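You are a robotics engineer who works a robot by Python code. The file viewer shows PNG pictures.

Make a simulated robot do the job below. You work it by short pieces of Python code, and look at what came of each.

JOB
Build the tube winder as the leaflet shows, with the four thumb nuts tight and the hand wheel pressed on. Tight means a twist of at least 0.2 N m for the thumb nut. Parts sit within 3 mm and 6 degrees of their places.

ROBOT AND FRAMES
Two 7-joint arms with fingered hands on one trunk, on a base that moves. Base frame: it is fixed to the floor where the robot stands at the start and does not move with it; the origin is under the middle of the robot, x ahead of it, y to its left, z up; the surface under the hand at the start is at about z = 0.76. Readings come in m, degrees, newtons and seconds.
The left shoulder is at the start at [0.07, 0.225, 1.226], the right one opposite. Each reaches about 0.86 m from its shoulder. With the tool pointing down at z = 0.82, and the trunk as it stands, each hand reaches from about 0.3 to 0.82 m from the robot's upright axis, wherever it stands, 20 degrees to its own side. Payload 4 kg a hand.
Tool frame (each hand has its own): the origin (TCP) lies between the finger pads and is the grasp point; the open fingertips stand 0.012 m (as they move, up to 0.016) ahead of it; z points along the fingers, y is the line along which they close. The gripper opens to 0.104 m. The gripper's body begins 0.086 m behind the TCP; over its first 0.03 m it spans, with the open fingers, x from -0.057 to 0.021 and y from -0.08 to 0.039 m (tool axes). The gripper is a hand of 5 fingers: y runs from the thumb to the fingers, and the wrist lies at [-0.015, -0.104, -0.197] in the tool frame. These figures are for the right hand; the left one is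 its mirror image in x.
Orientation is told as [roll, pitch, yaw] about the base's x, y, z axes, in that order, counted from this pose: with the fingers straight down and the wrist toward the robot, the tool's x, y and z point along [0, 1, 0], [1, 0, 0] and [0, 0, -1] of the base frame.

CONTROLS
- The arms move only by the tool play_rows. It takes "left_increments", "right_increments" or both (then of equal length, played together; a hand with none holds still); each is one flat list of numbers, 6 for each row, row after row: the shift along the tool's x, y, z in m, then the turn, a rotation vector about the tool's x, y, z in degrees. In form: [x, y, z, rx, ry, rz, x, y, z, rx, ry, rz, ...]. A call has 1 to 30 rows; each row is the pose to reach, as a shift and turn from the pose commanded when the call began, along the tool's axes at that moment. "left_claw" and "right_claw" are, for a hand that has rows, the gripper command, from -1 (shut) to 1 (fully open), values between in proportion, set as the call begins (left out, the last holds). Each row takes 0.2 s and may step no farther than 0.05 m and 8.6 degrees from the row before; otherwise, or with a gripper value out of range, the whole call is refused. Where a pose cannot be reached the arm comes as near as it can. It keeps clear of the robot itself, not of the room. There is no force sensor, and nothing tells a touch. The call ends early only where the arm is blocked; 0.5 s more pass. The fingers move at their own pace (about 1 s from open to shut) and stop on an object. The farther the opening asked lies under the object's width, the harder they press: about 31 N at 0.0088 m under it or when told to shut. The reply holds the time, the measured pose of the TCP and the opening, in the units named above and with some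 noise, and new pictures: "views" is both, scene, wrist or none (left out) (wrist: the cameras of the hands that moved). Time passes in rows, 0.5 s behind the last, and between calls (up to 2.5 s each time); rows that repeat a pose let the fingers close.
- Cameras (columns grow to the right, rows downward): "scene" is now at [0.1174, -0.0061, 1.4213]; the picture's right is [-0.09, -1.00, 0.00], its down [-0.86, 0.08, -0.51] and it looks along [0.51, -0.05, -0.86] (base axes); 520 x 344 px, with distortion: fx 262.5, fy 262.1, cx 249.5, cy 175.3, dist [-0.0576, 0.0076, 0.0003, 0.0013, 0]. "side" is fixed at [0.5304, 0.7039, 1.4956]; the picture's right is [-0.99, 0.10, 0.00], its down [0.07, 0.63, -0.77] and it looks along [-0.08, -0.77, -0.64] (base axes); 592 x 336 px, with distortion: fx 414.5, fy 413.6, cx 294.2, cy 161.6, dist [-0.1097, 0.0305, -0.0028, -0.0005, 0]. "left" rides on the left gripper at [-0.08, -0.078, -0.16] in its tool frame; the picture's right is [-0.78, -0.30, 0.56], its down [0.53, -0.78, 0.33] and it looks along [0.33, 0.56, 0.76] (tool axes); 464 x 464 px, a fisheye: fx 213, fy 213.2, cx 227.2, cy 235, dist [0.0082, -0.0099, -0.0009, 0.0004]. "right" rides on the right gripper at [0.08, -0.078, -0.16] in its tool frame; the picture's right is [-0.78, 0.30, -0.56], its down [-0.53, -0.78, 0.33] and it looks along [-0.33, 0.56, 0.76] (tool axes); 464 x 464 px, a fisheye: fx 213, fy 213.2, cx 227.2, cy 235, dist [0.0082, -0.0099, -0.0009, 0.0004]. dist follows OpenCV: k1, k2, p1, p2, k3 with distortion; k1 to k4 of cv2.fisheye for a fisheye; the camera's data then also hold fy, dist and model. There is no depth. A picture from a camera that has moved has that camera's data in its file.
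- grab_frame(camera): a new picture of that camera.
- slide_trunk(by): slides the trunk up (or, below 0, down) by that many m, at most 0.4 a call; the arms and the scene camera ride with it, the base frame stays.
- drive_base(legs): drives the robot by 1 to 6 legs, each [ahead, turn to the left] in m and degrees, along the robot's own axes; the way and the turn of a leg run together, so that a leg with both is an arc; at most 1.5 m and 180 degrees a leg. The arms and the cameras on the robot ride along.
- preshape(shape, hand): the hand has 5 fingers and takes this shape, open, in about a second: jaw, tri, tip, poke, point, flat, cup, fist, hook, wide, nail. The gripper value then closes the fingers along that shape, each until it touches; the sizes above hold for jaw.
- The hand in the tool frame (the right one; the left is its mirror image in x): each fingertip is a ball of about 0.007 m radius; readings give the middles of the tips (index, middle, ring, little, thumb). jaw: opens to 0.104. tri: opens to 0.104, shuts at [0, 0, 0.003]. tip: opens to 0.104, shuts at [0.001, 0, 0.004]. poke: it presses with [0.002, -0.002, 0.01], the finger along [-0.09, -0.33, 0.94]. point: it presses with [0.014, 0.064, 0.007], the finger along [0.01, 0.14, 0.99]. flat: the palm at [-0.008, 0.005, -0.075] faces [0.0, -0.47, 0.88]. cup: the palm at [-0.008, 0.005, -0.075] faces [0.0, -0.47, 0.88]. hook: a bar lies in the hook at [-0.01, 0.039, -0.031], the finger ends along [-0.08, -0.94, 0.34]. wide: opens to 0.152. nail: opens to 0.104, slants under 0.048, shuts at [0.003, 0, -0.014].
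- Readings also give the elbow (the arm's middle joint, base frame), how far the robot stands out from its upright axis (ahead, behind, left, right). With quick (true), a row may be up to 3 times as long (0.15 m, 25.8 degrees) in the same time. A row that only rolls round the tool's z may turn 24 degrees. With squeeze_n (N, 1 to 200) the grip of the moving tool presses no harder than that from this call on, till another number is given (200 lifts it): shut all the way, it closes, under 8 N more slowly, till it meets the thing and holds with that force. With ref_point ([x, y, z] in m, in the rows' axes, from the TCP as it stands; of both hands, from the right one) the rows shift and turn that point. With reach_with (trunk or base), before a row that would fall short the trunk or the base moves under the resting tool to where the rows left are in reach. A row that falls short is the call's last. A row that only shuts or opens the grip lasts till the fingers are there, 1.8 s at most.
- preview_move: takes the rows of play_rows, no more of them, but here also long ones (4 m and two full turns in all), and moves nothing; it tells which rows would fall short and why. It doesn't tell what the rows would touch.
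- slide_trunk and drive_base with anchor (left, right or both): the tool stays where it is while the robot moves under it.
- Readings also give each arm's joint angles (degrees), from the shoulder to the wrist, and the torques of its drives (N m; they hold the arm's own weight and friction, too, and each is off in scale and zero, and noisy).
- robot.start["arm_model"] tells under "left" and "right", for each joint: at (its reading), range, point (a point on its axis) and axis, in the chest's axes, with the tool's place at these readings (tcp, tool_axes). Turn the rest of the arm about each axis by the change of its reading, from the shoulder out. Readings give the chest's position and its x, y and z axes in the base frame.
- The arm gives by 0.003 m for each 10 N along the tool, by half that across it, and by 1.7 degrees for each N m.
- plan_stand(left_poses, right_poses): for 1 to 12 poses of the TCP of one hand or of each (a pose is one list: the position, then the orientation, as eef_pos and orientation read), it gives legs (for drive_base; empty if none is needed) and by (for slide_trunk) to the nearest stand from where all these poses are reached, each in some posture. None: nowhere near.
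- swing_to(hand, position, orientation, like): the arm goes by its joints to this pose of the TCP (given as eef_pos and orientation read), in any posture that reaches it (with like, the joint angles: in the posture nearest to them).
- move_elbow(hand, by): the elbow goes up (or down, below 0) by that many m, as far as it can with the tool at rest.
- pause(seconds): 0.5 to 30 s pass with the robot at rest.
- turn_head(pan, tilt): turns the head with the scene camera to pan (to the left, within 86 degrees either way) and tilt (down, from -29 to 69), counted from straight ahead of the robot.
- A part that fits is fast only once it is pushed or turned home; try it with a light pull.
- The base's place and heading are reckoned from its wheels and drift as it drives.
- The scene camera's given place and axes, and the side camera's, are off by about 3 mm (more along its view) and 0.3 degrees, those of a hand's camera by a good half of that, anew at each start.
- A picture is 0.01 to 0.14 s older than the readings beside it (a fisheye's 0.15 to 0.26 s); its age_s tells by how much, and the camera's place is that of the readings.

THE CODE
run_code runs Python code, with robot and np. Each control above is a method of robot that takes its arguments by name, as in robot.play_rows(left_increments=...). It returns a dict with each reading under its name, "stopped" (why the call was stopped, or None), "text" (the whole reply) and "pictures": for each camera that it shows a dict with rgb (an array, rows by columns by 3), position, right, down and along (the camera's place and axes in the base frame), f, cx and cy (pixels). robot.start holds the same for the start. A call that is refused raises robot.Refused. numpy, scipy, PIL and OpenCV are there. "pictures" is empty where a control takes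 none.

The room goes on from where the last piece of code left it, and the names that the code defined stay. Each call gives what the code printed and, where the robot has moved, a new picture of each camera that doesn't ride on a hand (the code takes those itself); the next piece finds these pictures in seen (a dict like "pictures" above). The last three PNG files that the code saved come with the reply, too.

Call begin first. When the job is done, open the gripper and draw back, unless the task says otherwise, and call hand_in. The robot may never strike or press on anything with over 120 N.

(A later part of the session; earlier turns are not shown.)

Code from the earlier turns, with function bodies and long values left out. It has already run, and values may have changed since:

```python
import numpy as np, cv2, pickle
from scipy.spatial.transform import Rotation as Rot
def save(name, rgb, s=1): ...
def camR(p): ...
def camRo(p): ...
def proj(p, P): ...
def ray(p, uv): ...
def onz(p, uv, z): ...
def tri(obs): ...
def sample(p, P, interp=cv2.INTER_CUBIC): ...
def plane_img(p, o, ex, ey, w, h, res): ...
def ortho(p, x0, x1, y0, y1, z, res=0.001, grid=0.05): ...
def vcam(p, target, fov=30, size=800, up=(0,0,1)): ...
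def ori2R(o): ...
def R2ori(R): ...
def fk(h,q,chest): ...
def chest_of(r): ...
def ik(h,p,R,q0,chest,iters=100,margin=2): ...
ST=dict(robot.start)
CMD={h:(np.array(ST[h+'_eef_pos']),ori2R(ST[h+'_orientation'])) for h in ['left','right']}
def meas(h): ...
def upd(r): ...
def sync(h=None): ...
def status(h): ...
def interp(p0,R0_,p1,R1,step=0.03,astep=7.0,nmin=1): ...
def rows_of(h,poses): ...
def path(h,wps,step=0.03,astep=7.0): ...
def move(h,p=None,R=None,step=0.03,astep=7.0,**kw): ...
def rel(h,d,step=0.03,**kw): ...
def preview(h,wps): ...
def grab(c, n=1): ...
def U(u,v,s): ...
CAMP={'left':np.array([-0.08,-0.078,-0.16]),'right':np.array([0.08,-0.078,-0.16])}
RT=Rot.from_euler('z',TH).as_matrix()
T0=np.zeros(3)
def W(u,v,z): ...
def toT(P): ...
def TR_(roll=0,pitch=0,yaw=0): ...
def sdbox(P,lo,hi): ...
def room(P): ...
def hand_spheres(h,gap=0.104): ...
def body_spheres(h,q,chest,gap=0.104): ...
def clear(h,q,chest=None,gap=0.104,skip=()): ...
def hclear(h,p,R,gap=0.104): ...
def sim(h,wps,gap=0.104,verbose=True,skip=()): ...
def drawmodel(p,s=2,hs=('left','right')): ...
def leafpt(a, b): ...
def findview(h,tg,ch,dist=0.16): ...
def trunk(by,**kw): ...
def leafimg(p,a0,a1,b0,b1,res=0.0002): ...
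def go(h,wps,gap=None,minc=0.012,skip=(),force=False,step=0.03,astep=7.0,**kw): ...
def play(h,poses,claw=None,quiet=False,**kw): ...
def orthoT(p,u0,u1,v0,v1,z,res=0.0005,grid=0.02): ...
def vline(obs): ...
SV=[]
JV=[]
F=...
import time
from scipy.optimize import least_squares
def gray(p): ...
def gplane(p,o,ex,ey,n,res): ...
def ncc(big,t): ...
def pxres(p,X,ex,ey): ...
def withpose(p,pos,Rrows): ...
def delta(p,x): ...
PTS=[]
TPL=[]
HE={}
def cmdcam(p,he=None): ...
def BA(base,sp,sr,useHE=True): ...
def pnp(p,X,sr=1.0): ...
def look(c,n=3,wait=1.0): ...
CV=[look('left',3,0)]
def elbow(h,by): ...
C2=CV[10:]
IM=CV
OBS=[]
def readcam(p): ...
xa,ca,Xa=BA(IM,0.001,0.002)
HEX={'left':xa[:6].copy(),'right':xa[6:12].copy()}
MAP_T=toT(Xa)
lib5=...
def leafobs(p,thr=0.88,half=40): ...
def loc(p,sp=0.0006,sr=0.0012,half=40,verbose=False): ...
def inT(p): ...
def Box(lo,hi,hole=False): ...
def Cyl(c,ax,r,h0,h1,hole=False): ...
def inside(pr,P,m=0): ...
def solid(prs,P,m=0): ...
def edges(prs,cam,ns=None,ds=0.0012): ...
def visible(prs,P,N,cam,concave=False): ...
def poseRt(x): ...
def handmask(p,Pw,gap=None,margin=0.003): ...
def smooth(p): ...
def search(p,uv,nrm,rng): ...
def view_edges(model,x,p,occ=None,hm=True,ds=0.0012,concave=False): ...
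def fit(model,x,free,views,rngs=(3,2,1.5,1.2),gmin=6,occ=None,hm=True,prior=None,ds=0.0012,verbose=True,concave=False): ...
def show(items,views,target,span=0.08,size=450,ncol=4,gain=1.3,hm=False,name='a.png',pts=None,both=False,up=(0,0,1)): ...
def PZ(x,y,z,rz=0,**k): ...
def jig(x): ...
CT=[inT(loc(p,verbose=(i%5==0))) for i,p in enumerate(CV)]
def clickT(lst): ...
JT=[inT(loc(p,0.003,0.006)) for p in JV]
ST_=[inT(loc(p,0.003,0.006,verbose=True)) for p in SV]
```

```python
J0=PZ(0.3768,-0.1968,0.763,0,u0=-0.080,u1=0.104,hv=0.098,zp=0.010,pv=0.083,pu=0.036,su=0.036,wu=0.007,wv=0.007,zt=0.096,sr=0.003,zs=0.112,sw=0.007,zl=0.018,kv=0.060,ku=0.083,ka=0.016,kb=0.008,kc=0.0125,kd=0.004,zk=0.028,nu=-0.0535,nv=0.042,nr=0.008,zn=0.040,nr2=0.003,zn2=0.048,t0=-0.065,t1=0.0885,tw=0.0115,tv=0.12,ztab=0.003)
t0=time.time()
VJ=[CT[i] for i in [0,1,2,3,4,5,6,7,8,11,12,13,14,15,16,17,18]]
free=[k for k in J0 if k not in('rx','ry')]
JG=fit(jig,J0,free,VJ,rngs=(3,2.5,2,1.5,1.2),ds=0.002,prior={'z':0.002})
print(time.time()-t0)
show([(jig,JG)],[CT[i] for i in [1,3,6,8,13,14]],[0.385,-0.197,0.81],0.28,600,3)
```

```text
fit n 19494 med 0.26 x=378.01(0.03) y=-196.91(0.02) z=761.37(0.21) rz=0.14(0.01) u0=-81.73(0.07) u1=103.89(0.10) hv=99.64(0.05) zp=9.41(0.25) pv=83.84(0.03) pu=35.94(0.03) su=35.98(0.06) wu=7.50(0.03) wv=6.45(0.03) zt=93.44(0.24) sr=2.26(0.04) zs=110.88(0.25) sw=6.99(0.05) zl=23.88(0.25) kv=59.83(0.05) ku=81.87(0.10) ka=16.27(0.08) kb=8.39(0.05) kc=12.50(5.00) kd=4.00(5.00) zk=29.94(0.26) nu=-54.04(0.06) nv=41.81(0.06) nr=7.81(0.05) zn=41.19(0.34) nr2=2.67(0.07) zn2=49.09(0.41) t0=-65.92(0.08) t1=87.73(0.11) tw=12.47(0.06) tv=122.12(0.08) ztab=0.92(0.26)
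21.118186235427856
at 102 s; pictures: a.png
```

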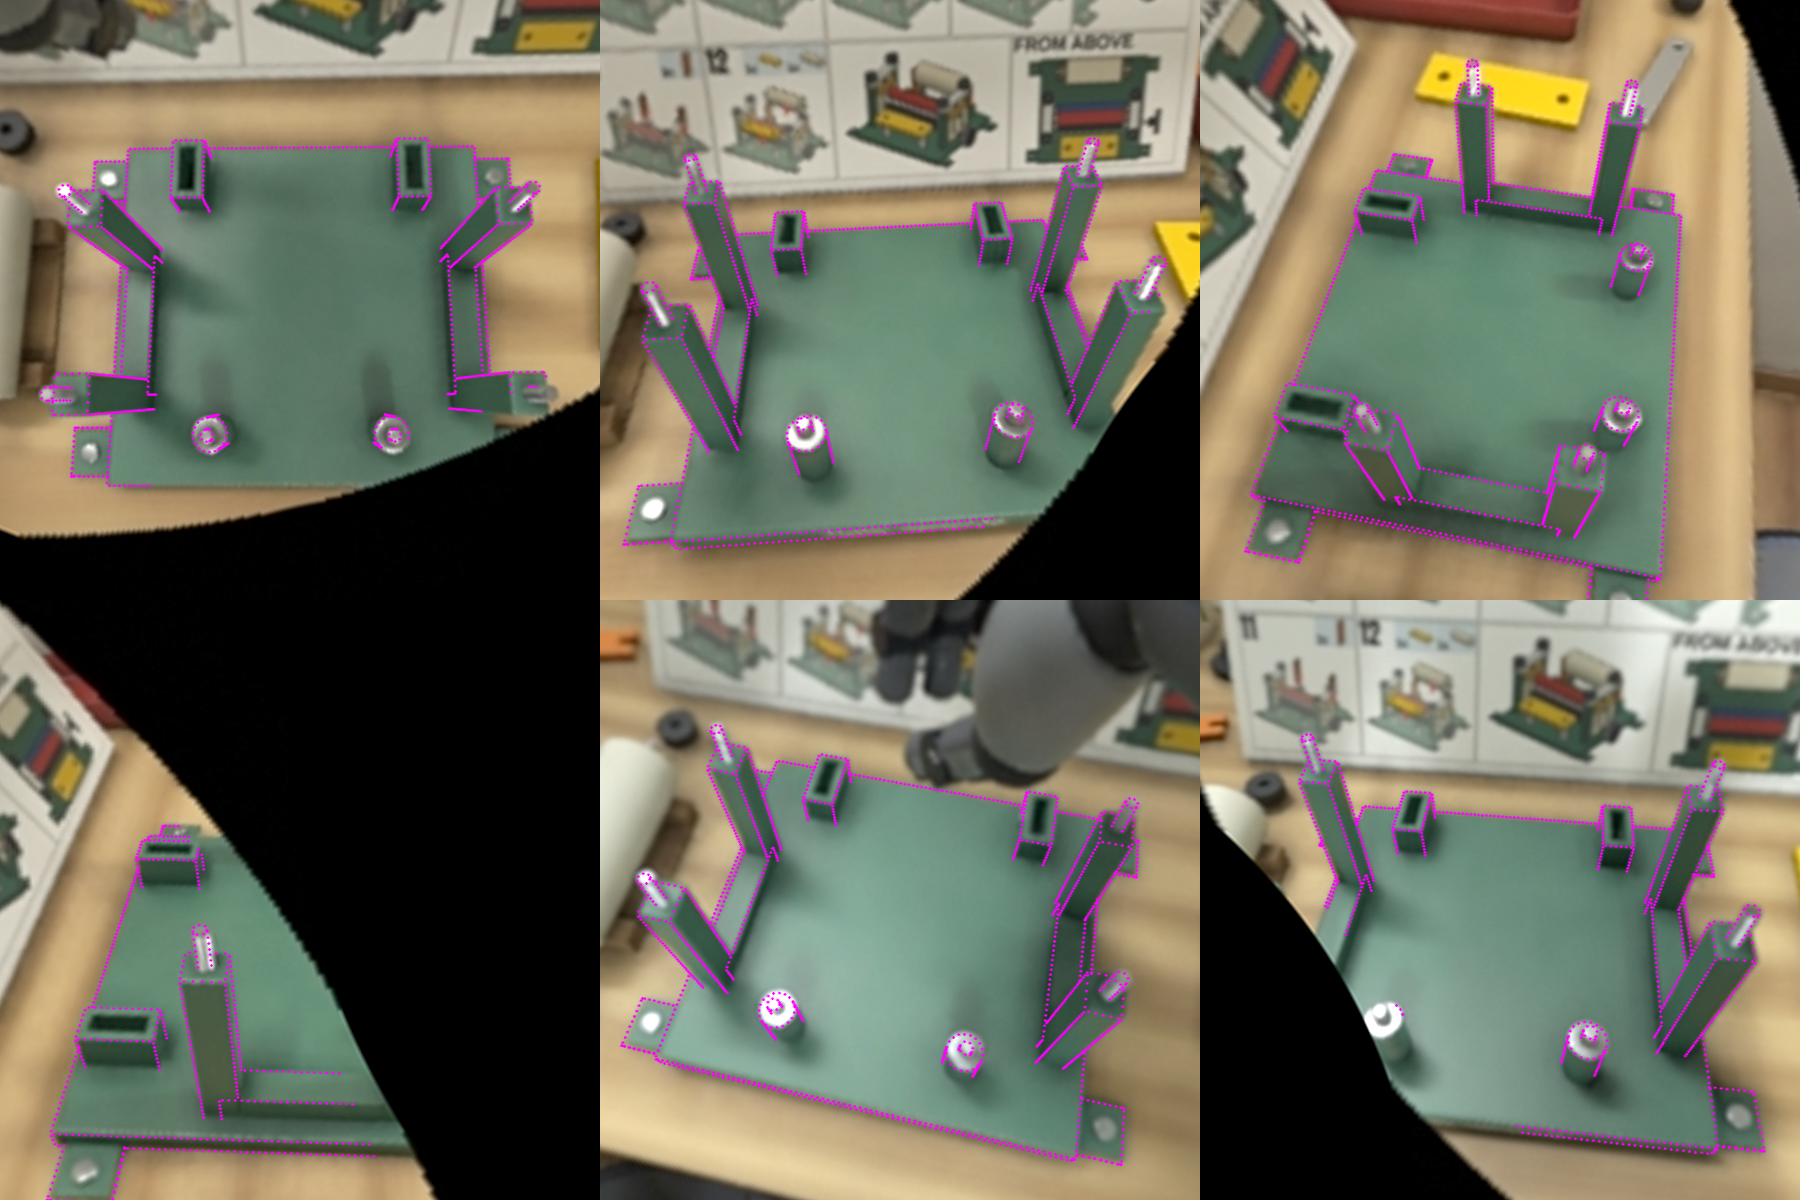

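```python
def orth(p,u0,u1,v0,v1,z,res=0.0005,grid=0.02,gain=1.2):
    img=plane_img(p,np.array([u1,v1,z]),np.array([0,-1,0]),np.array([-1,0,0]),v1-v0,u1-u0,res)
    img=np.ascontiguousarray(np.clip(255*(img/255.*gain)**0.85,0,255).astype(np.uint8))
    if grid:
        us=np.arange(np.ceil(u0/grid-1e-6)*grid,u1+1e-9,grid); vs=np.arange(np.ceil(v0/grid-1e-6)*grid,v1+1e-9,grid)
        for u in us:
            r=int(round((u1-u)/res)); cv2.putText(img,'%.0f'%(u*1000),(2,r+4),cv2.FONT_HERSHEY_SIMPLEX,0.4,(0,255,255),1)
            for v in vs: cv2.drawMarker(img,(int(round((v1-v)/res)),r),(0,255,255),cv2.MARKER_CROSS,5,1)
        for v in vs: cv2.putText(img,'%.0f'%(v*1000),(int(round((v1-v)/res))-14,12),cv2.FONT_HERSHEY_SIMPLEX,0.35,(0,255,255),1)
    return img
save('a.png',np.hstack([orth(ST_[3],0.26,0.54,-0.08,0.19,0.785,0.0003),orth(CT[9],0.26,0.54,-0.08,0.19,0.785,0.0003)]))
save('b.png',np.hstack([orth(CT[5],0.26,0.54,-0.08,0.19,0.785,0.0003),orth(CT[7],0.26,0.54,-0.08,0.19,0.785,0.0003)]))
```

```text
at 102 s; pictures: a.png, b.png
```

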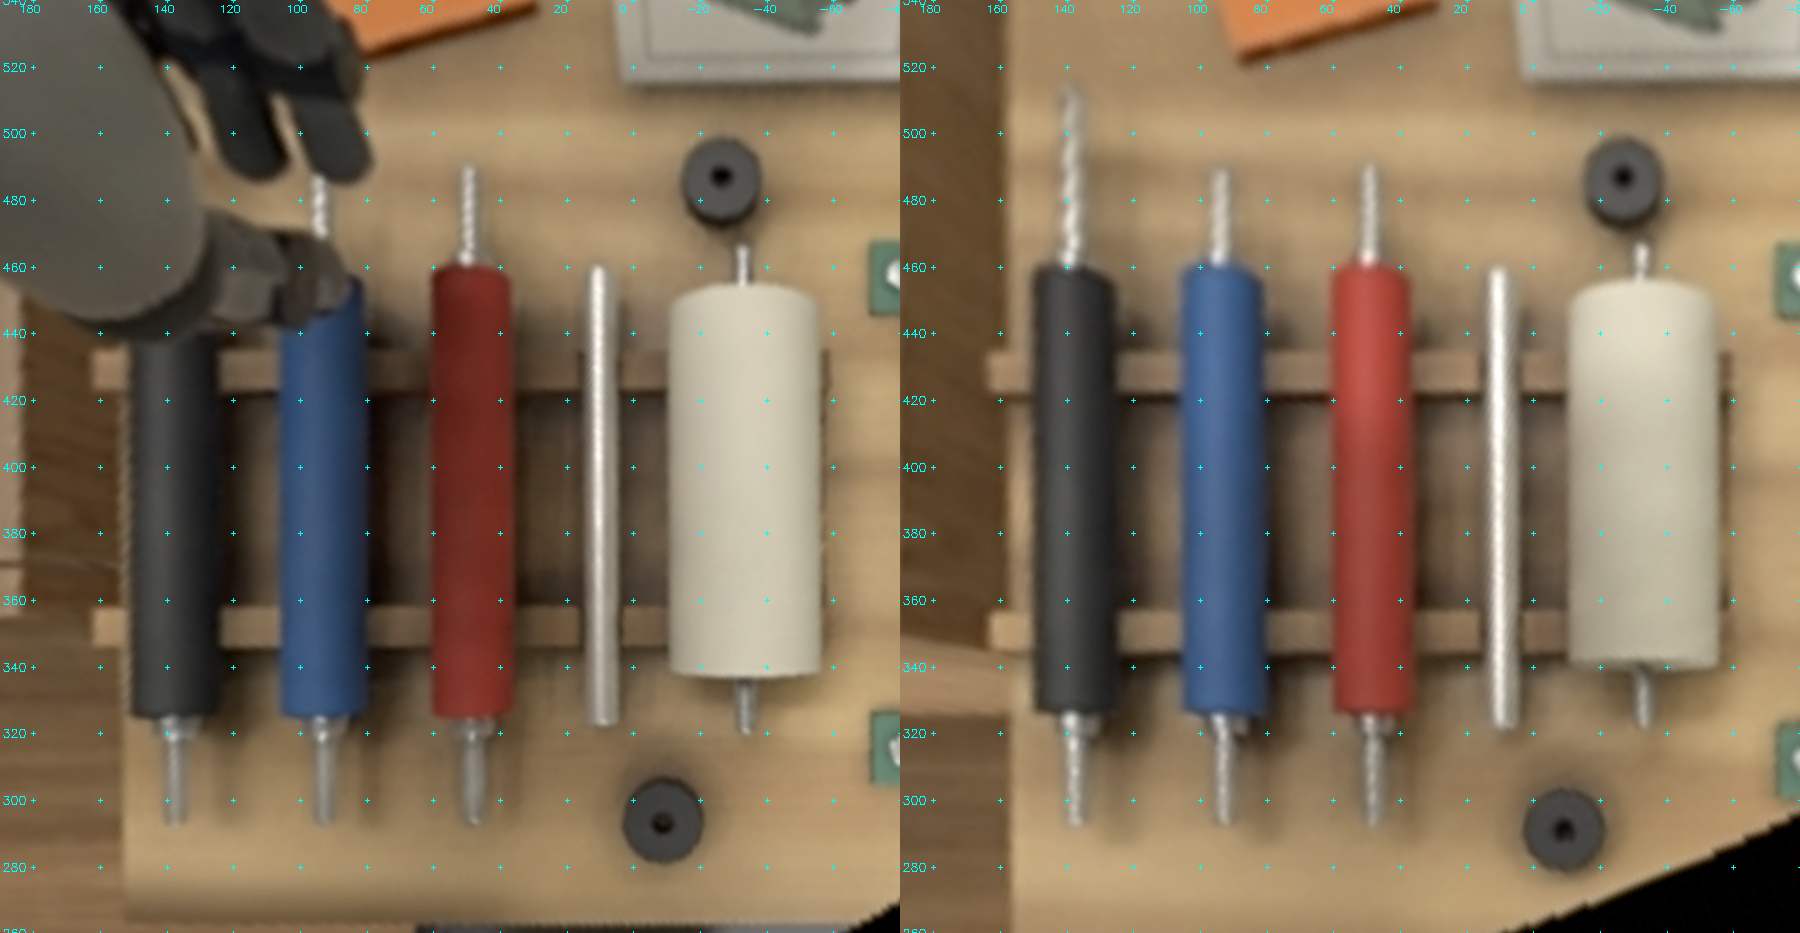

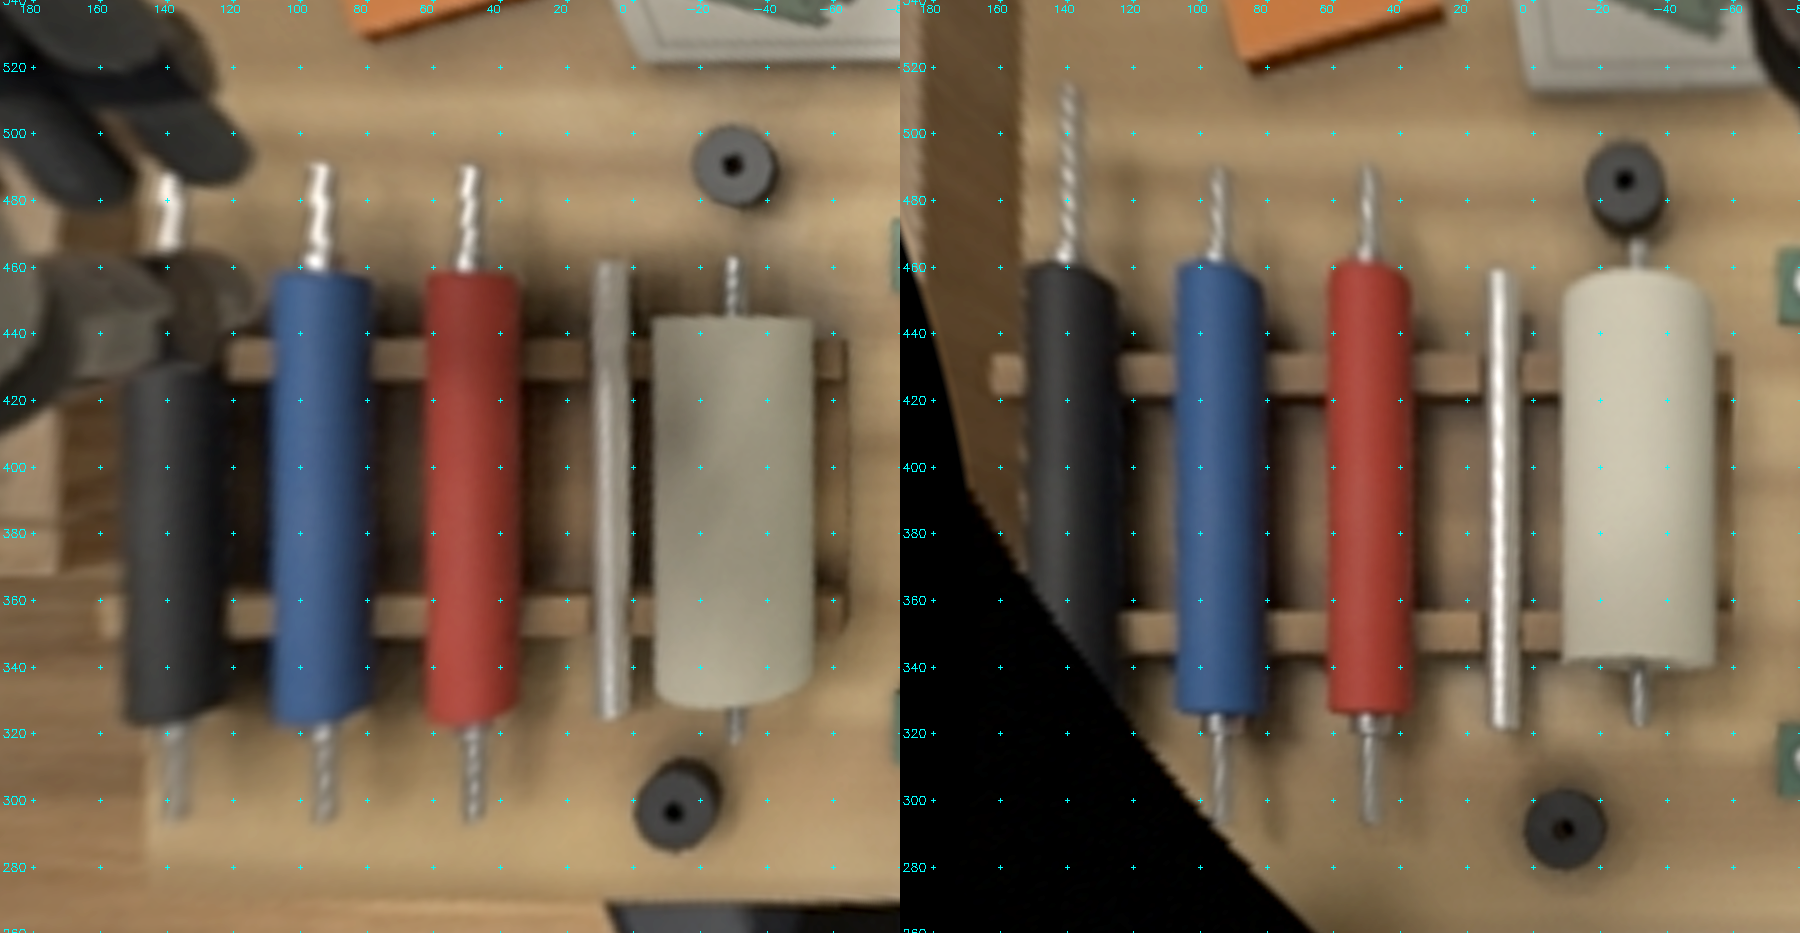

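```python
lib6 = r'''
def roller(x):
    o=[Cyl([0,0,0],0,x['r'],-x['hl'],x['hl'])]
    if x.get('rc'): o+=[Cyl([0,0,0],0,x['rc'],x['hl']-.001,x['hc']),Cyl([0,0,0],0,x['rc'],-x['hc'],-x['hl']+.001)]
    if x.get('rj'): o+=[Cyl([0,0,0],0,x['rj'],x['hl']-.001,x['j1']),Cyl([0,0,0],0,x['rj'],-x['j0'],-x['hl']+.001)]
    return o
def ring(x): return [Cyl([0,0,0],2,x['r'],0,x['h']),Cyl([0,0,0],2,x['ri'],0,x['h'],True)]
def wheel(x): return [Cyl([0,0,0],2,x['r'],0,x['h']),Cyl([0,0,0],2,x['rh'],x['h']-.001,x['hh']),Cyl([0,0,0],2,x['ri'],x['h'],x['hh'],True)]
def bar(x): return [Box([-x['a'],-x['b'],0],[x['a'],x['b'],x['h']])]+[Cyl([s*x['d'],0,0],2,x['ri'],0,x['h'],True) for s in(-1,1)]
def fork(x): return [Box([-x['a'],-x['b'],0],[x['a'],x['b'],x['h']]),Box([x['a']-x['nd'],-x['nw'],0],[x['a'],x['nw'],x['h']],True)]
def block(x):
    o=[Box([-x['a'],-x['b'],0],[x['a'],x['b'],x['h']])]
    for s in(-1,1):
        a,b=sorted([s*x['ai'],s*x['a']]); o.append(Box([a,-x['bi'],0],[b,x['bi'],x['h']],True))
        o.append(Box([s*x['su']-x['sw'],-x['b'],x['z1']],[s*x['su']+x['sw'],x['b'],x['h']],True))
    o.append(Box([-x['sw'],-x['b'],x['z2']],[x['sw'],x['b'],x['h']],True))
    return o
def pad(x):
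    o=[Box([-x['a'],-x['b'],0],[x['a'],x['b'],x['h']]),Cyl([0,0,0],2,x['rp'],x['h']-.001,x['hp'])]
    for s in(-1,1):
        a,b=sorted([s*x['ai'],s*x['a']]); o.append(Box([a,-x['bi'],0],[b,x['bi'],x['h']],True))
    return o
'''
open('lib6.py','w').write(lib6); exec(lib6)
VR=[CT[i] for i in [0,1,2,3,4,5,6,7,8,9,13,16,17,18]]+ST_[2:]
PART={}
for k,v,j1 in [('black',0.1385,0.122),('blue',0.0935,0.099),('red',0.0487,0.099)]:
    x=PZ(0.392,v,0.785,0.3,r=0.012,hl=0.066,rc=0.007,hc=0.072,rj=0.003,j1=j1,j0=0.099)
    PART[k]=(roller,fit(roller,x,['x','y','z','rz','r','hl','rj','j1','j0','hc','rc'],VR,ds=0.002))
PART['rod']=(roller,fit(roller,PZ(0.392,0.0095,0.78,0.3,r=0.005,hl=0.068),['x','y','z','rz','r','hl'],VR,ds=0.002))
PART['paper']=(roller,fit(roller,PZ(0.392,-0.0325,0.795,0.3,r=0.021,hl=0.053,rj=0.0025,j0=0.069,j1=0.069),['x','y','z','rz','r','hl','rj','j0','j1'],VR,rngs=(4,3,2,1.5,1.2),ds=0.002))
ZT=0.761
for k,u,v in [('nut1',0.2905,-0.0097),('nut2',0.491,-0.027)]:
    PART[k]=(ring,fit(ring,PZ(u,v,ZT,r=0.012,h=0.012,ri=0.003),['x','y','z','r','h','ri'],VR,prior={'z':0.001}))
show(list(PART.values()),[CT[5],CT[7],CT[8],CT[3]],[0.39,0.05,0.785],0.27,800,2)
```

```text
fit n 2738 med 0.32 x=391.43(0.10) y=139.11(0.12) z=782.82(0.16) rz=0.49(0.05) r=11.45(0.06) hl=65.52(0.11) rj=1.60(0.08) j1=123.38(0.41) j0=97.24(0.40) hc=72.34(0.28) rc=3.88(0.29)
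fit n 3148 med 0.28 x=391.66(0.10) y=94.14(0.08) z=782.98(0.13) rz=0.34(0.05) r=11.81(0.05) hl=65.37(0.11) rj=1.24(0.09) j1=98.55(0.32) j0=97.50(0.40) hc=71.09(0.27) rc=3.92(0.25)
fit n 3465 med 0.26 x=391.93(0.09) y=49.29(0.06) z=782.90(0.12) rz=0.24(0.04) r=11.81(0.04) hl=65.17(0.10) rj=1.35(0.08) j1=98.11(0.33) j0=97.66(0.28) hc=71.49(0.20) rc=3.47(0.22)
fit n 2171 med 0.27 x=391.71(0.16) y=9.57(0.05) z=777.47(0.11) rz=0.37(0.06) r=3.61(0.04) hl=69.39(0.16)
fit n 3377 med 0.24 x=392.08(0.05) y=-32.67(0.04) z=792.59(0.09) rz=0.10(0.05) r=21.95(0.03) hl=51.84(0.05) rj=1.04(0.09) j0=69.65(0.24) j1=70.11(0.23)
fit n 1518 med 0.28 x=290.48(0.07) y=-7.94(0.09) z=764.35(0.29) r=12.67(0.05) h=9.27(0.31) ri=2.95(0.12)
fit n 1889 med 0.17 x=492.90(0.09) y=-26.47(0.06) z=764.67(0.23) r=12.60(0.05) h=9.05(0.24) ri=2.88(0.10)
at 102 s; pictures: a.png
```

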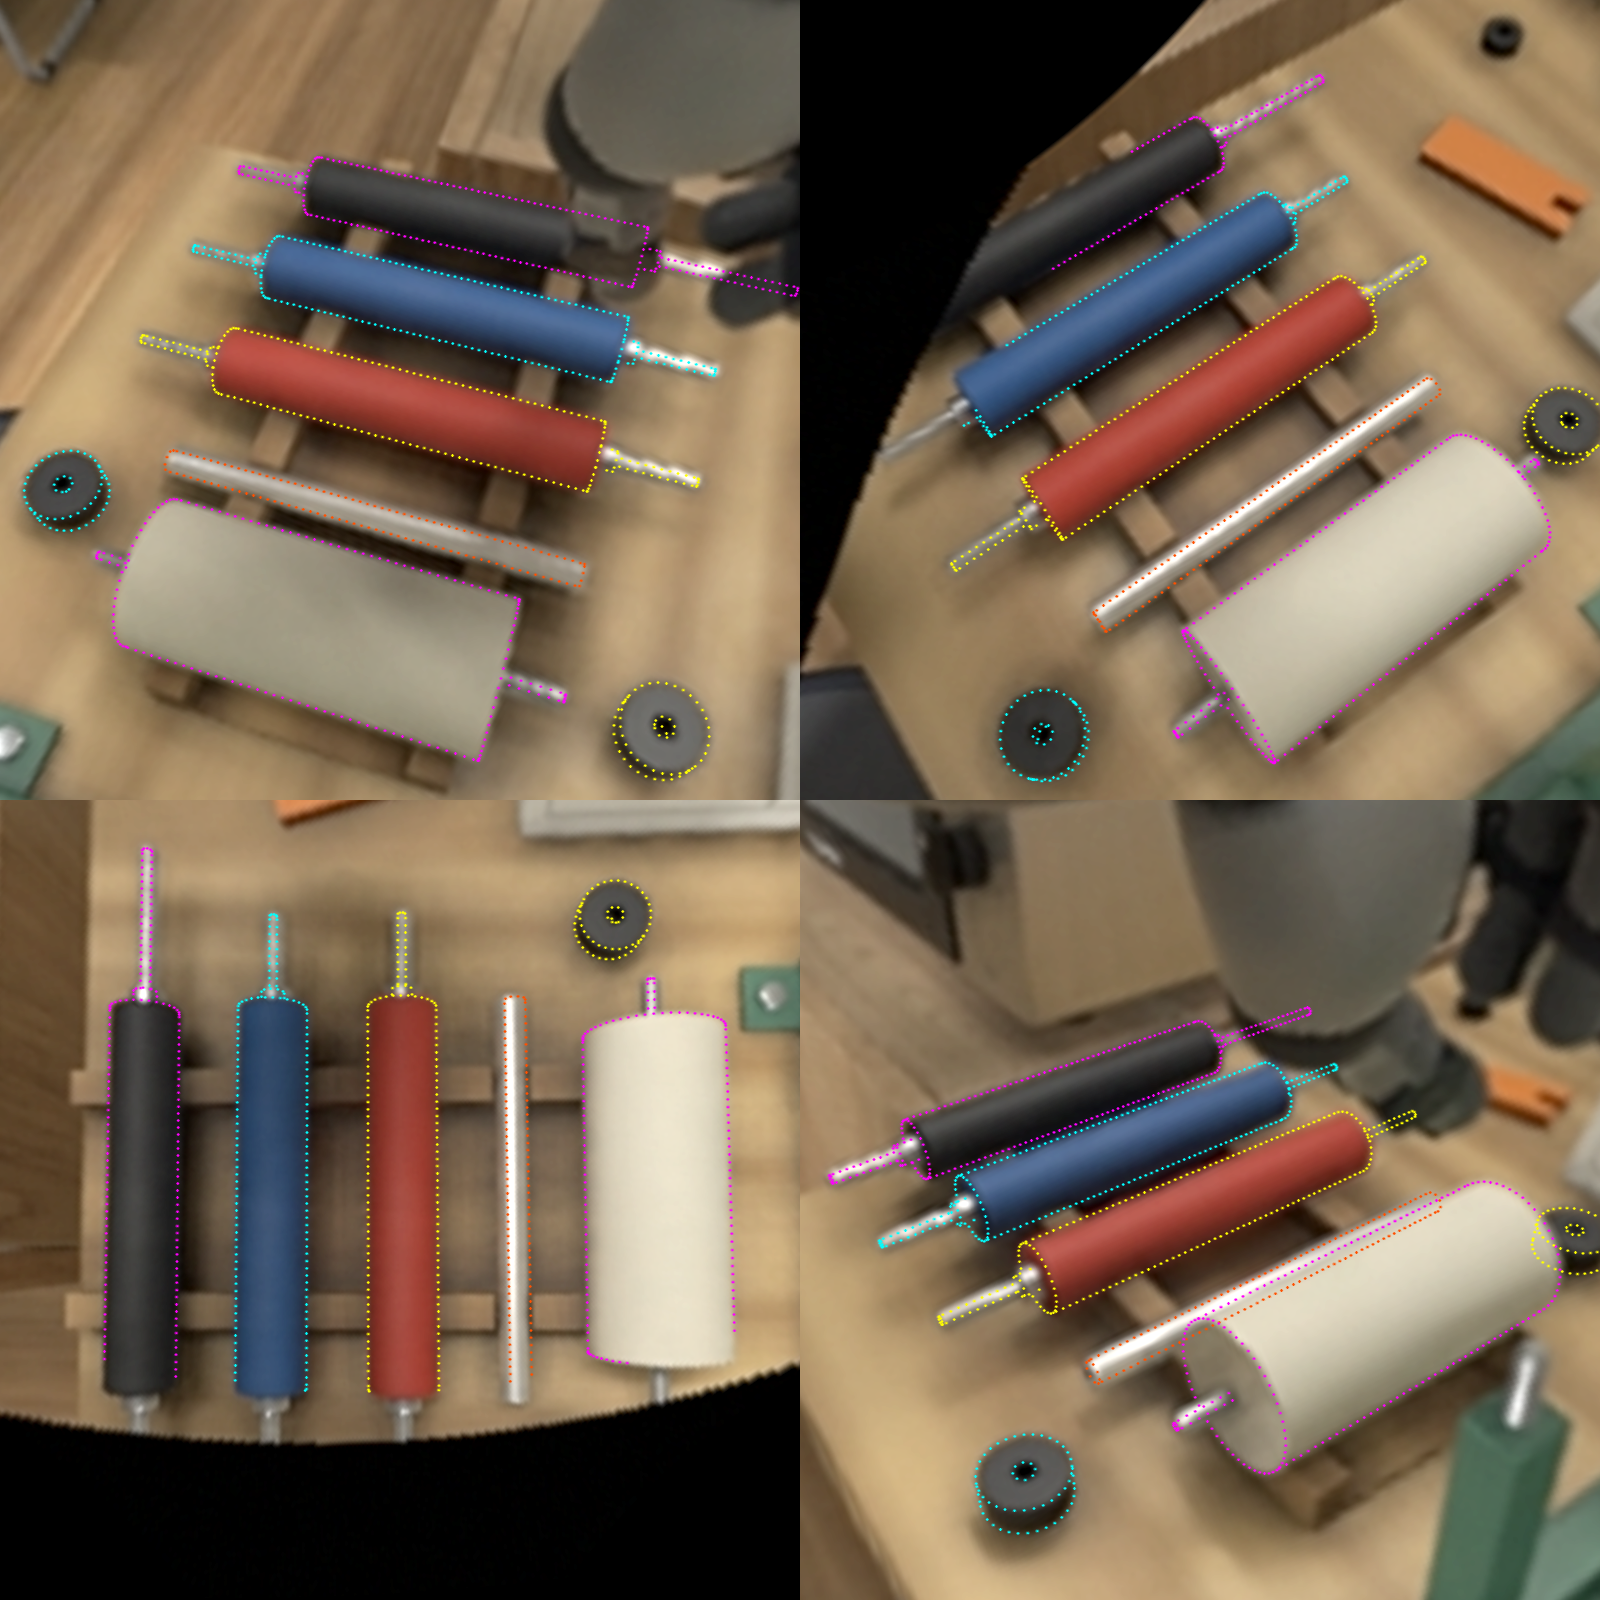

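```python
def lookT(c,n=3,wait=1.0,verbose=True,**k):
    p=look(c,n,wait)
    if c in CMD: p['gap']=ST[c+'_finger_gap']; p['tips']=np.array(ST[c+'_fingertips'])
    return inT(loc(p,verbose=verbose,**k))
def grip(h,claw,n=1,**kw):
    return play(h,[CMD[h]]*n,claw=claw,**kw)
def shape(h,s):
    r=upd(robot.preshape(shape=s,hand=h))
    if r['stopped']: print('STOPPED',r['stopped'])
go('right',[(W(0.45,-0.25,1.02),TR_(0,0,0))])
Rl=TR_(0,-45,-45); pl=W(0.39,0.02,1.07)-Rl@CAMP['left']; print(toT(pl))
elbow('left',0.10)
go('left',[(W(0.50,0.06,1.05),TR_(0,-35,-25)),(pl,Rl)])
HV={}
p=lookT('left'); save('a.png',p['rgb'],2)
```

```text
right pos [ 0.489  -0.1634  1.0199] ori [-0.3  0.  10.5] err mm [ 0.7 -0.4 -0.1] deg [-0.3 -0.1 -0.1] gap 0.0092 q [17.4, 15.5, -15.6, 124.7, 14.8, -99.4, 14.3] elb [0.1834, -0.3079, 1.0122] t 103.5
[ 0.5656 -0.0424  1.012 ]
left pos [0.4383 0.2265 1.0304] ori [  0.1 -20.2  10.7] err mm [2.1 2.4 0.4] deg [ 0.1 -0.2  0.1] gap 0.0095 q [14.1, 52.9, -42.5, 143.2, -5.5, -87.6, 70.1] elb [0.1346, 0.4798, 1.1098] t 104.8
{'oven': 0.068}
left pos [0.562  0.061  1.0119] ori [ -0.  -45.  -34.6] err mm [-1.7 -1.3 -0.1] deg [-0.  -0.  -0.2] gap 0.0095 q [25.6, 41.0, -52.6, 109.7, -14.9, -19.9, 60.5] elb [0.1942, 0.4279, 1.0825] t 107.4
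loc left 105 med 0.04 d [ 1.3   0.44 -1.86] [-0.09  0.11  0.  ] tool-cmd(T) mm [ 0.49 -1.57 -1.92] [-0.02  0.11 -0.23]
at 108 s; pictures: scene, side, a.png
```

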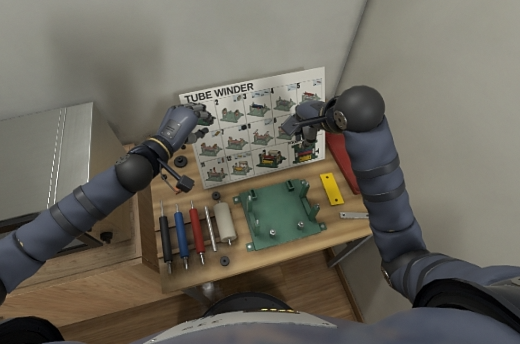

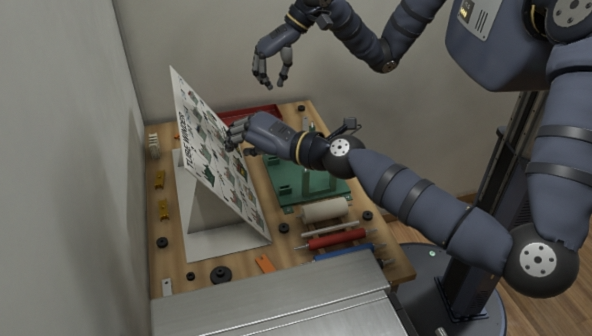

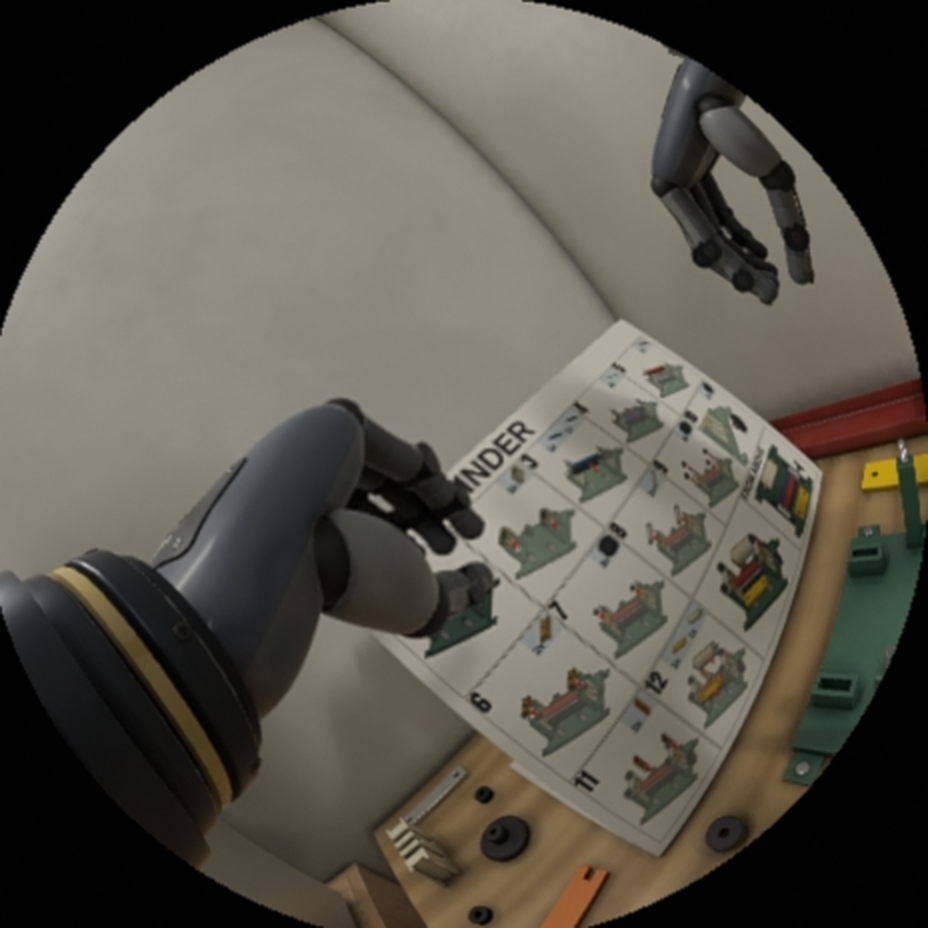

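```python
ALL=list(CV)
_lookT=lookT
def lookT(c,n=3,wait=1.0,verbose=True,**k):
    p=look(c,n,wait)
    if c in CMD: p['gap']=ST[c+'_finger_gap']; p['tips']=np.array(ST[c+'_fingertips'])
    q=inT(loc(p,verbose=verbose,**k))
    if c in CMD: HEDATA.append(dict(hand=c,given=(p['position'],camRo(p)),read=p['read'],tool=p['tool'],vis=(q['position'],camRo(q)),n=q['nobs'],RT=RT.copy(),T0=T0.copy()))
    return q
HEDATA=[]
go('right',[(W(0.45,-0.25,0.97),TR_(0,0,0))])
Rl=TR_(0,-62,-62); pl=W(0.41,0.02,1.05)-Rl@CAMP['left']; print(toT(pl))
go('left',[(pl,Rl)])
def toolview(p,tool,x=0.0,res=0.0005,y0=-0.10,y1=0.10,z0=-0.17,z1=0.04):
    t,R=tool; img=plane_img(p,t+R@np.array([x,y1,z0]),-R[:,1],R[:,2],y1-y0,z1-z0,res)
    img=np.ascontiguousarray(np.clip(255*(img/255.*1.5)**0.8,0,255).astype(np.uint8))
    for y in np.arange(np.ceil(y0/0.02)*0.02,y1+1e-6,0.02):
        for z in np.arange(np.ceil(z0/0.02)*0.02,z1+1e-6,0.02):
            cv2.drawMarker(img,(int(round((y1-y)/res)),int(round((z-z0)/res))),(0,255,255) if abs(y)+abs(z)>1e-6 else (255,0,0),cv2.MARKER_CROSS,5,1)
    return img
pr=lookT('right'); tiles=[]; TIPS={}
for s,cl in [('jaw',[0.4,-0.4,-1]),('tri',[0.4,-0.4,-1]),('tip',[0.4,-0.4,-1]),('nail',[0.4,-0.4,-1])]:
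    shape('right',s)
    TIPS[s,1]=(ST['right_finger_gap'],np.array(ST['right_fingertips']))
    for c in cl:
        grip('right',c,4,quiet=True,squeeze_n=10); p=lookT('left',2,0.5,False); HV[s,c]=(p,grab('right',1)); TIPS[s,c]=(ST['right_finger_gap'],np.array(ST['right_fingertips']))
        print(s,c,ST['right_finger_gap'],ST['right_fingertips']); tiles.append(toolview(p,pr['true']))
save('a.png',np.vstack([np.hstack(tiles[i::3]) for i in range(3)]))
```

```text
right pos [ 0.4901 -0.1635  0.9716] ori [-0.3  0.  10.5] err mm [ 1.8 -0.5  1.6] deg [-0.3 -0.1 -0.1] gap 0.0092 q [11.7, 16.2, -16.4, 121.1, 12.7, -90.2, 13.7] elb [0.1538, -0.3127, 1.003] t 109.8
[ 0.5642 -0.0995  1.0438]
NOT MOVED: clearance {'oven': 0.01} ik err 1.0965236287750163e-05 [ 23.  30. -44.  95. -21.  13.  60.]
Traceback (most recent call last):
  File "code34", line 13, in <module>
    go('left',[(pl,Rl)])
    ~~^^^^^^^^^^^^^^^^^^
  File "code9", line 10, in go
    print('NOT MOVED: clearance',bad,'ik err',e,np.round(q)); raise RuntimeError('unsafe')
                                                              ^^^^^^^^^^^^^^^^^^^^^^^^^^^^
RuntimeError: unsafe
at 110 s; pictures: scene, side
```

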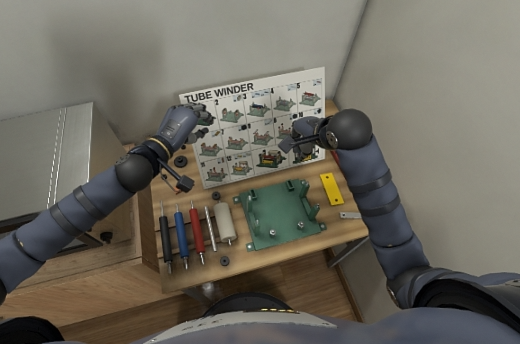

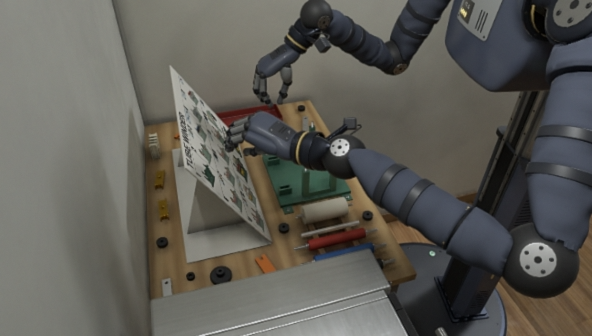

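```python
Rl=TR_(0,-55,-52); pl=W(0.40,0.0,1.06)-Rl@CAMP['left']; print(toT(pl))
go('left',[(pl,Rl)])
def toolview(p,tool,x=0.0,res=0.0005,y0=-0.10,y1=0.10,z0=-0.17,z1=0.04):
    t,R=tool; img=plane_img(p,t+R@np.array([x,y1,z0]),-R[:,1],R[:,2],y1-y0,z1-z0,res)
    img=np.ascontiguousarray(np.clip(255*(img/255.*1.5)**0.8,0,255).astype(np.uint8))
    for y in np.arange(np.ceil(y0/0.02)*0.02,y1+1e-6,0.02):
        for z in np.arange(np.ceil(z0/0.02)*0.02,z1+1e-6,0.02):
            cv2.drawMarker(img,(int(round((y1-y)/res)),int(round((z-z0)/res))),(0,255,255) if abs(y)+abs(z)>1e-6 else (255,0,0),cv2.MARKER_CROSS,5,1)
    return img
pr=lookT('right'); tiles=[]; TIPS={}
for s,cl in [('jaw',[0.4,-0.4,-1]),('tri',[0.4,-0.4,-1]),('tip',[0.4,-0.4,-1]),('nail',[0.4,-0.4,-1])]:
    shape('right',s)
    TIPS[s,1]=(ST['right_finger_gap'],np.array(ST['right_fingertips']))
    for c in cl:
        grip('right',c,4,quiet=True,squeeze_n=10); p=lookT('left',2,0.5,False); HV[s,c]=(p,grab('right',1)); TIPS[s,c]=(ST['right_finger_gap'],np.array(ST['right_fingertips']))
        print(s,c,ST['right_finger_gap'],ST['right_fingertips']); tiles.append(toolview(p,pr['true']))
save('a.png',np.vstack([np.hstack(tiles[i::3]) for i in range(3)]))
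```

```text
[ 0.5713 -0.0893  1.0321]
left pos [0.5779 0.018  1.0325] ori [  0.7 -54.8 -42.4] err mm [-0.1  0.7  0.4] deg [ 0.4 -0.1 -0.4] gap 0.0095 q [23.9, 32.6, -47.3, 102.0, -20.9, -4.9, 59.6] elb [0.1961, 0.3939, 1.0546] t 110.7
  near: {'oven': 0.025}
loc right 120 med 0.049 d [-0.99  0.82  0.66] [-0.13 -0.02 -0.03] tool-cmd(T) mm [ 0.85 -0.75  0.94] [-0.39 -0.01 -0.18]
jaw 0.4 0.0723 [[0.006, 0.0435, 0.0044], [-0.0111, 0.0438, 0.0047], [-0.0274, 0.0431, -0.0001], [-0.0429, 0.0451, -0.0131], [0.0001, -0.0436, 0.0029]]
jaw -0.4 0.0314 [[0.0055, 0.0229, 0.0039], [-0.011, 0.023, 0.0042], [-0.0275, 0.0237, 0.0013], [-0.043, 0.0257, -0.0117], [0.0008, -0.0239, 0.0025]]
jaw -1 0.0 [[0.0057, 0.0045, 0.0038], [-0.0113, 0.0036, 0.0025], [-0.0284, 0.0044, -0.0002], [-0.042, 0.0062, -0.012], [-0.0017, -0.0031, 0.0017]]
tri 0.4 0.0748 [[0.0093, 0.0423, 0.0043], [-0.009, 0.0433, 0.004], [-0.0246, -0.0071, -0.0549], [-0.0363, -0.0084, -0.0608], [-0.0006, -0.0431, 0.0027]]
tri -0.4 0.0326 [[0.0096, 0.0227, 0.0041], [-0.0093, 0.0233, 0.0025], [-0.0246, -0.0071, -0.0549], [-0.0355, -0.0081, -0.0625], [0.0003, -0.0225, 0.0027]]
tri -1 0.0004 [[0.0091, 0.0053, 0.0028], [-0.0091, 0.0037, 0.0029], [-0.025, -0.0052, -0.0653], [-0.0371, -0.0063, -0.0703], [0.0005, -0.002, 0.0019]]
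tip 0.4 0.0682 [[0.0004, 0.0436, 0.0036], [-0.0098, -0.0041, -0.047], [-0.025, -0.0073, -0.057], [-0.036, -0.008, -0.0624], [-0.0006, -0.0439, 0.0033]]
tip -0.4 0.0305 [[-0.0002, 0.022, 0.0039], [-0.0098, -0.0041, -0.047], [-0.0255, -0.0069, -0.0562], [-0.036, -0.008, -0.0624], [-0.0009, -0.024, 0.0029]]
tip -1 0.0 [[0.0021, 0.0043, 0.0046], [-0.0087, -0.0043, -0.0516], [-0.025, -0.0062, -0.0599], [-0.037, -0.0069, -0.0651], [0.0004, -0.0051, 0.0036]]
nail 0.4 0.0755 [[-0.0003, 0.043, 0.0045], [-0.009, -0.0043, -0.0477], [-0.024, -0.0064, -0.057], [-0.0357, -0.0083, -0.0622], [0.0001, -0.0445, 0.0027]]
nail -0.4 0.0316 [[0.0024, 0.0224, -0.0137], [-0.009, -0.0043, -0.0477], [-0.0252, -0.0068, -0.055], [-0.0357, -0.0083, -0.0622], [0.0015, -0.0237, -0.0144]]
nail -1 0.0 [[0.0038, 0.003, -0.0147], [-0.0092, -0.0032, -0.0576], [-0.0252, -0.006, -0.0633], [-0.0355, -0.0074, -0.0701], [0.002, -0.0067, -0.0143]]
at 151 s; pictures: scene, side, a.png
```

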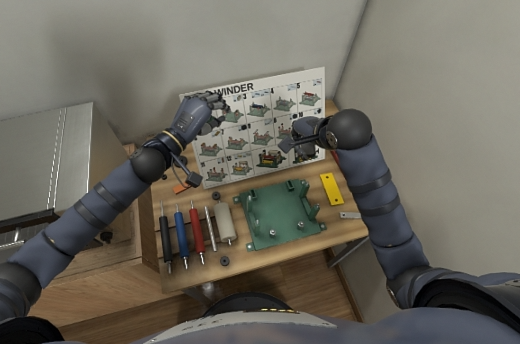

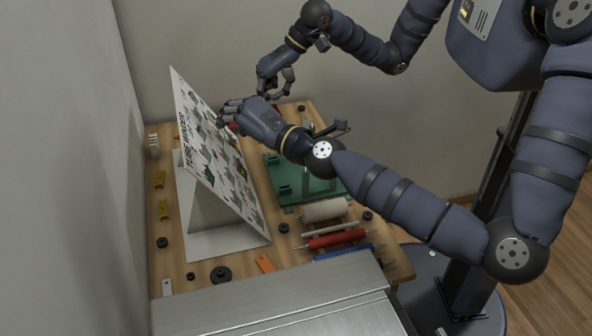

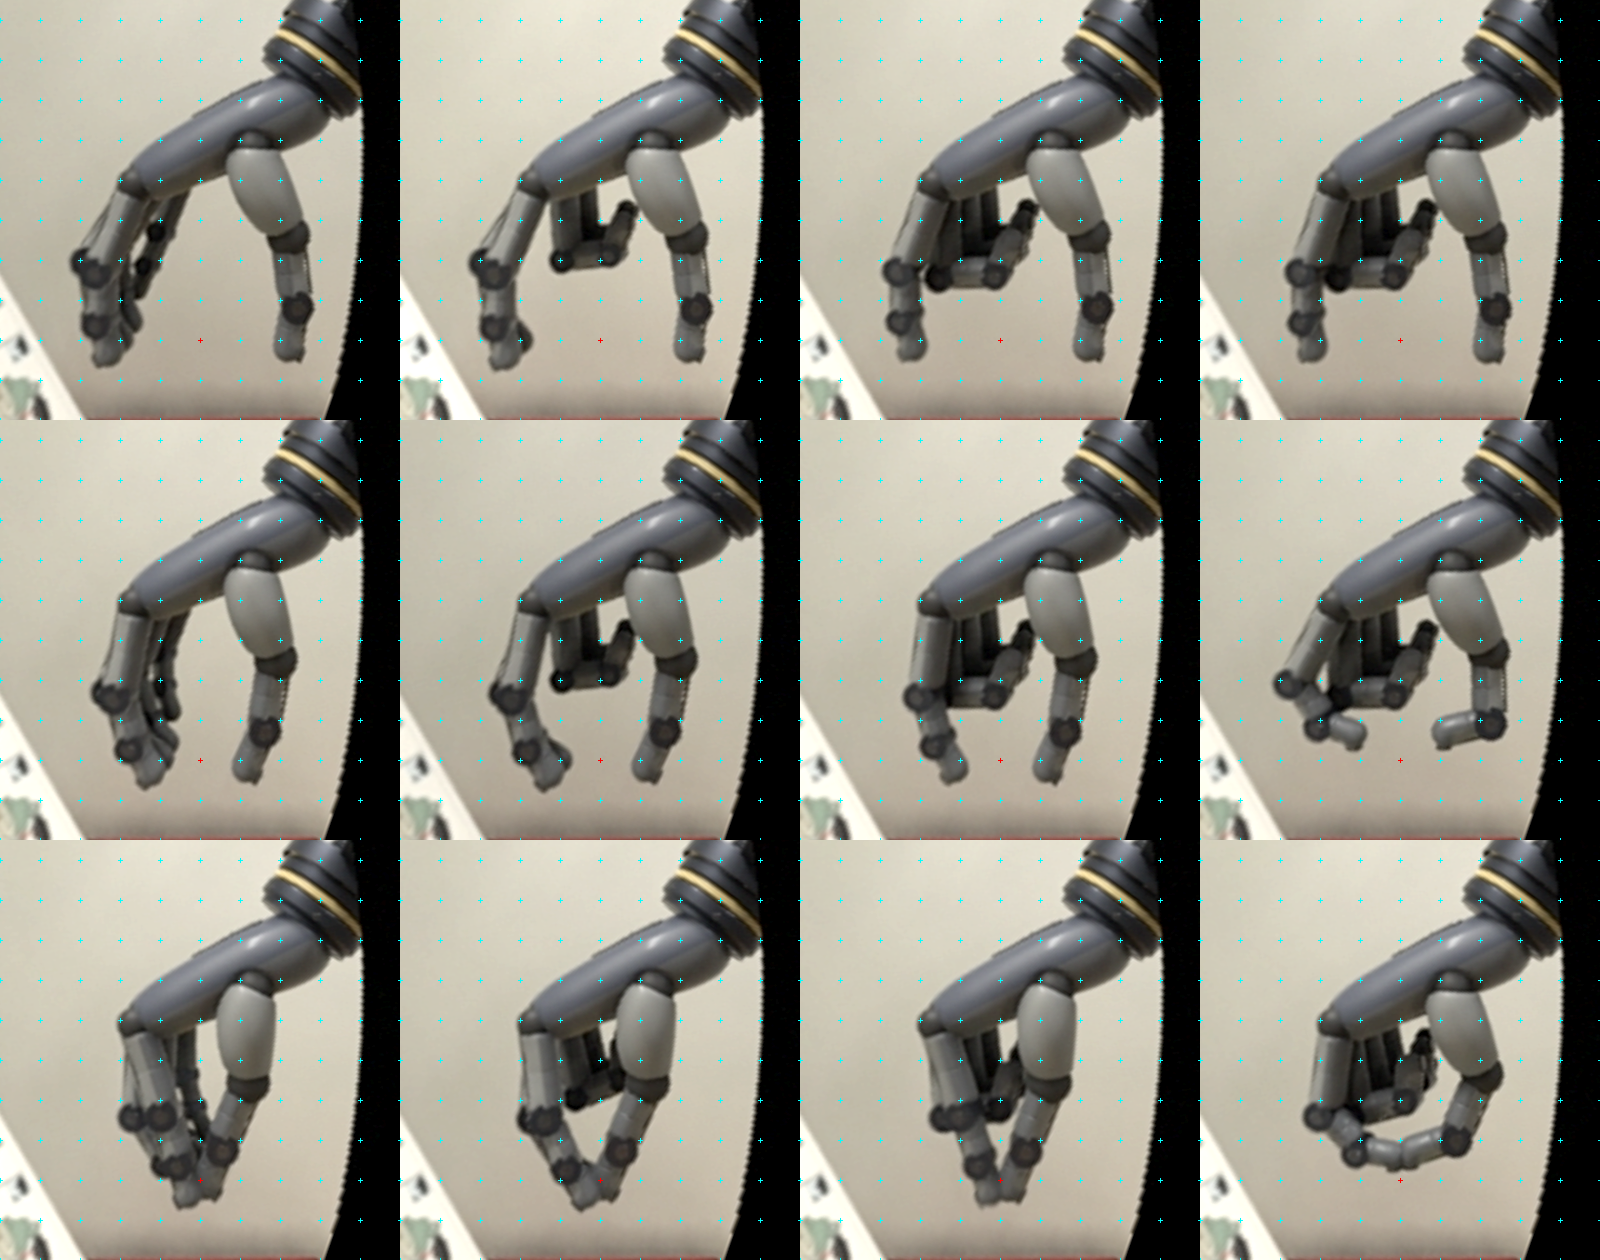

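```python
shape('right','tip'); grip('right',-0.3,3,quiet=True,squeeze_n=200)
go('right',[(W(0.52,-0.30,1.08),TR_(0,-5,0))])
Rl=TR_(0,-65,-65); pl=W(0.42,0.02,1.19)-Rl@CAMP['left']; print(toT(pl))
go('left',[(CMD['left'][0]+[0,0,0.08],None),(pl,Rl)])
p=lookT('left'); save('a.png',p['rgb'],2)
```

```text
right pos [ 0.5667 -0.199   1.082 ] ori [ 0.2 -4.9 10.6] err mm [0.4 0.2 2. ] deg [0.2 0.1 0. ] gap 0.0387 q [30.8, 17.2, -10.4, 113.9, 21.8, -97.5, 9.6] elb [0.2475, -0.3173, 1.0485] t 155.5
[ 0.5677 -0.1075  1.1931]
left pos [ 0.5783 -0.0011  1.1954] ori [ -0.1 -64.9 -54.4] err mm [0.5 0.1 2.3] deg [ 0.1  0.1 -0.1] gap 0.0095 q [45.1, 40.0, -54.7, 107.4, -6.4, 1.0, 65.7] elb [0.2627, 0.4286, 1.1337] t 157.3
loc left 52 med 0.041 d [ 0.57  1.67 -1.25] [-0.01  0.02  0.11] tool-cmd(T) mm [ 0.54 -0.47  0.81] [0.06 0.14 0.02]
at 158 s; pictures: scene, side, a.png
```

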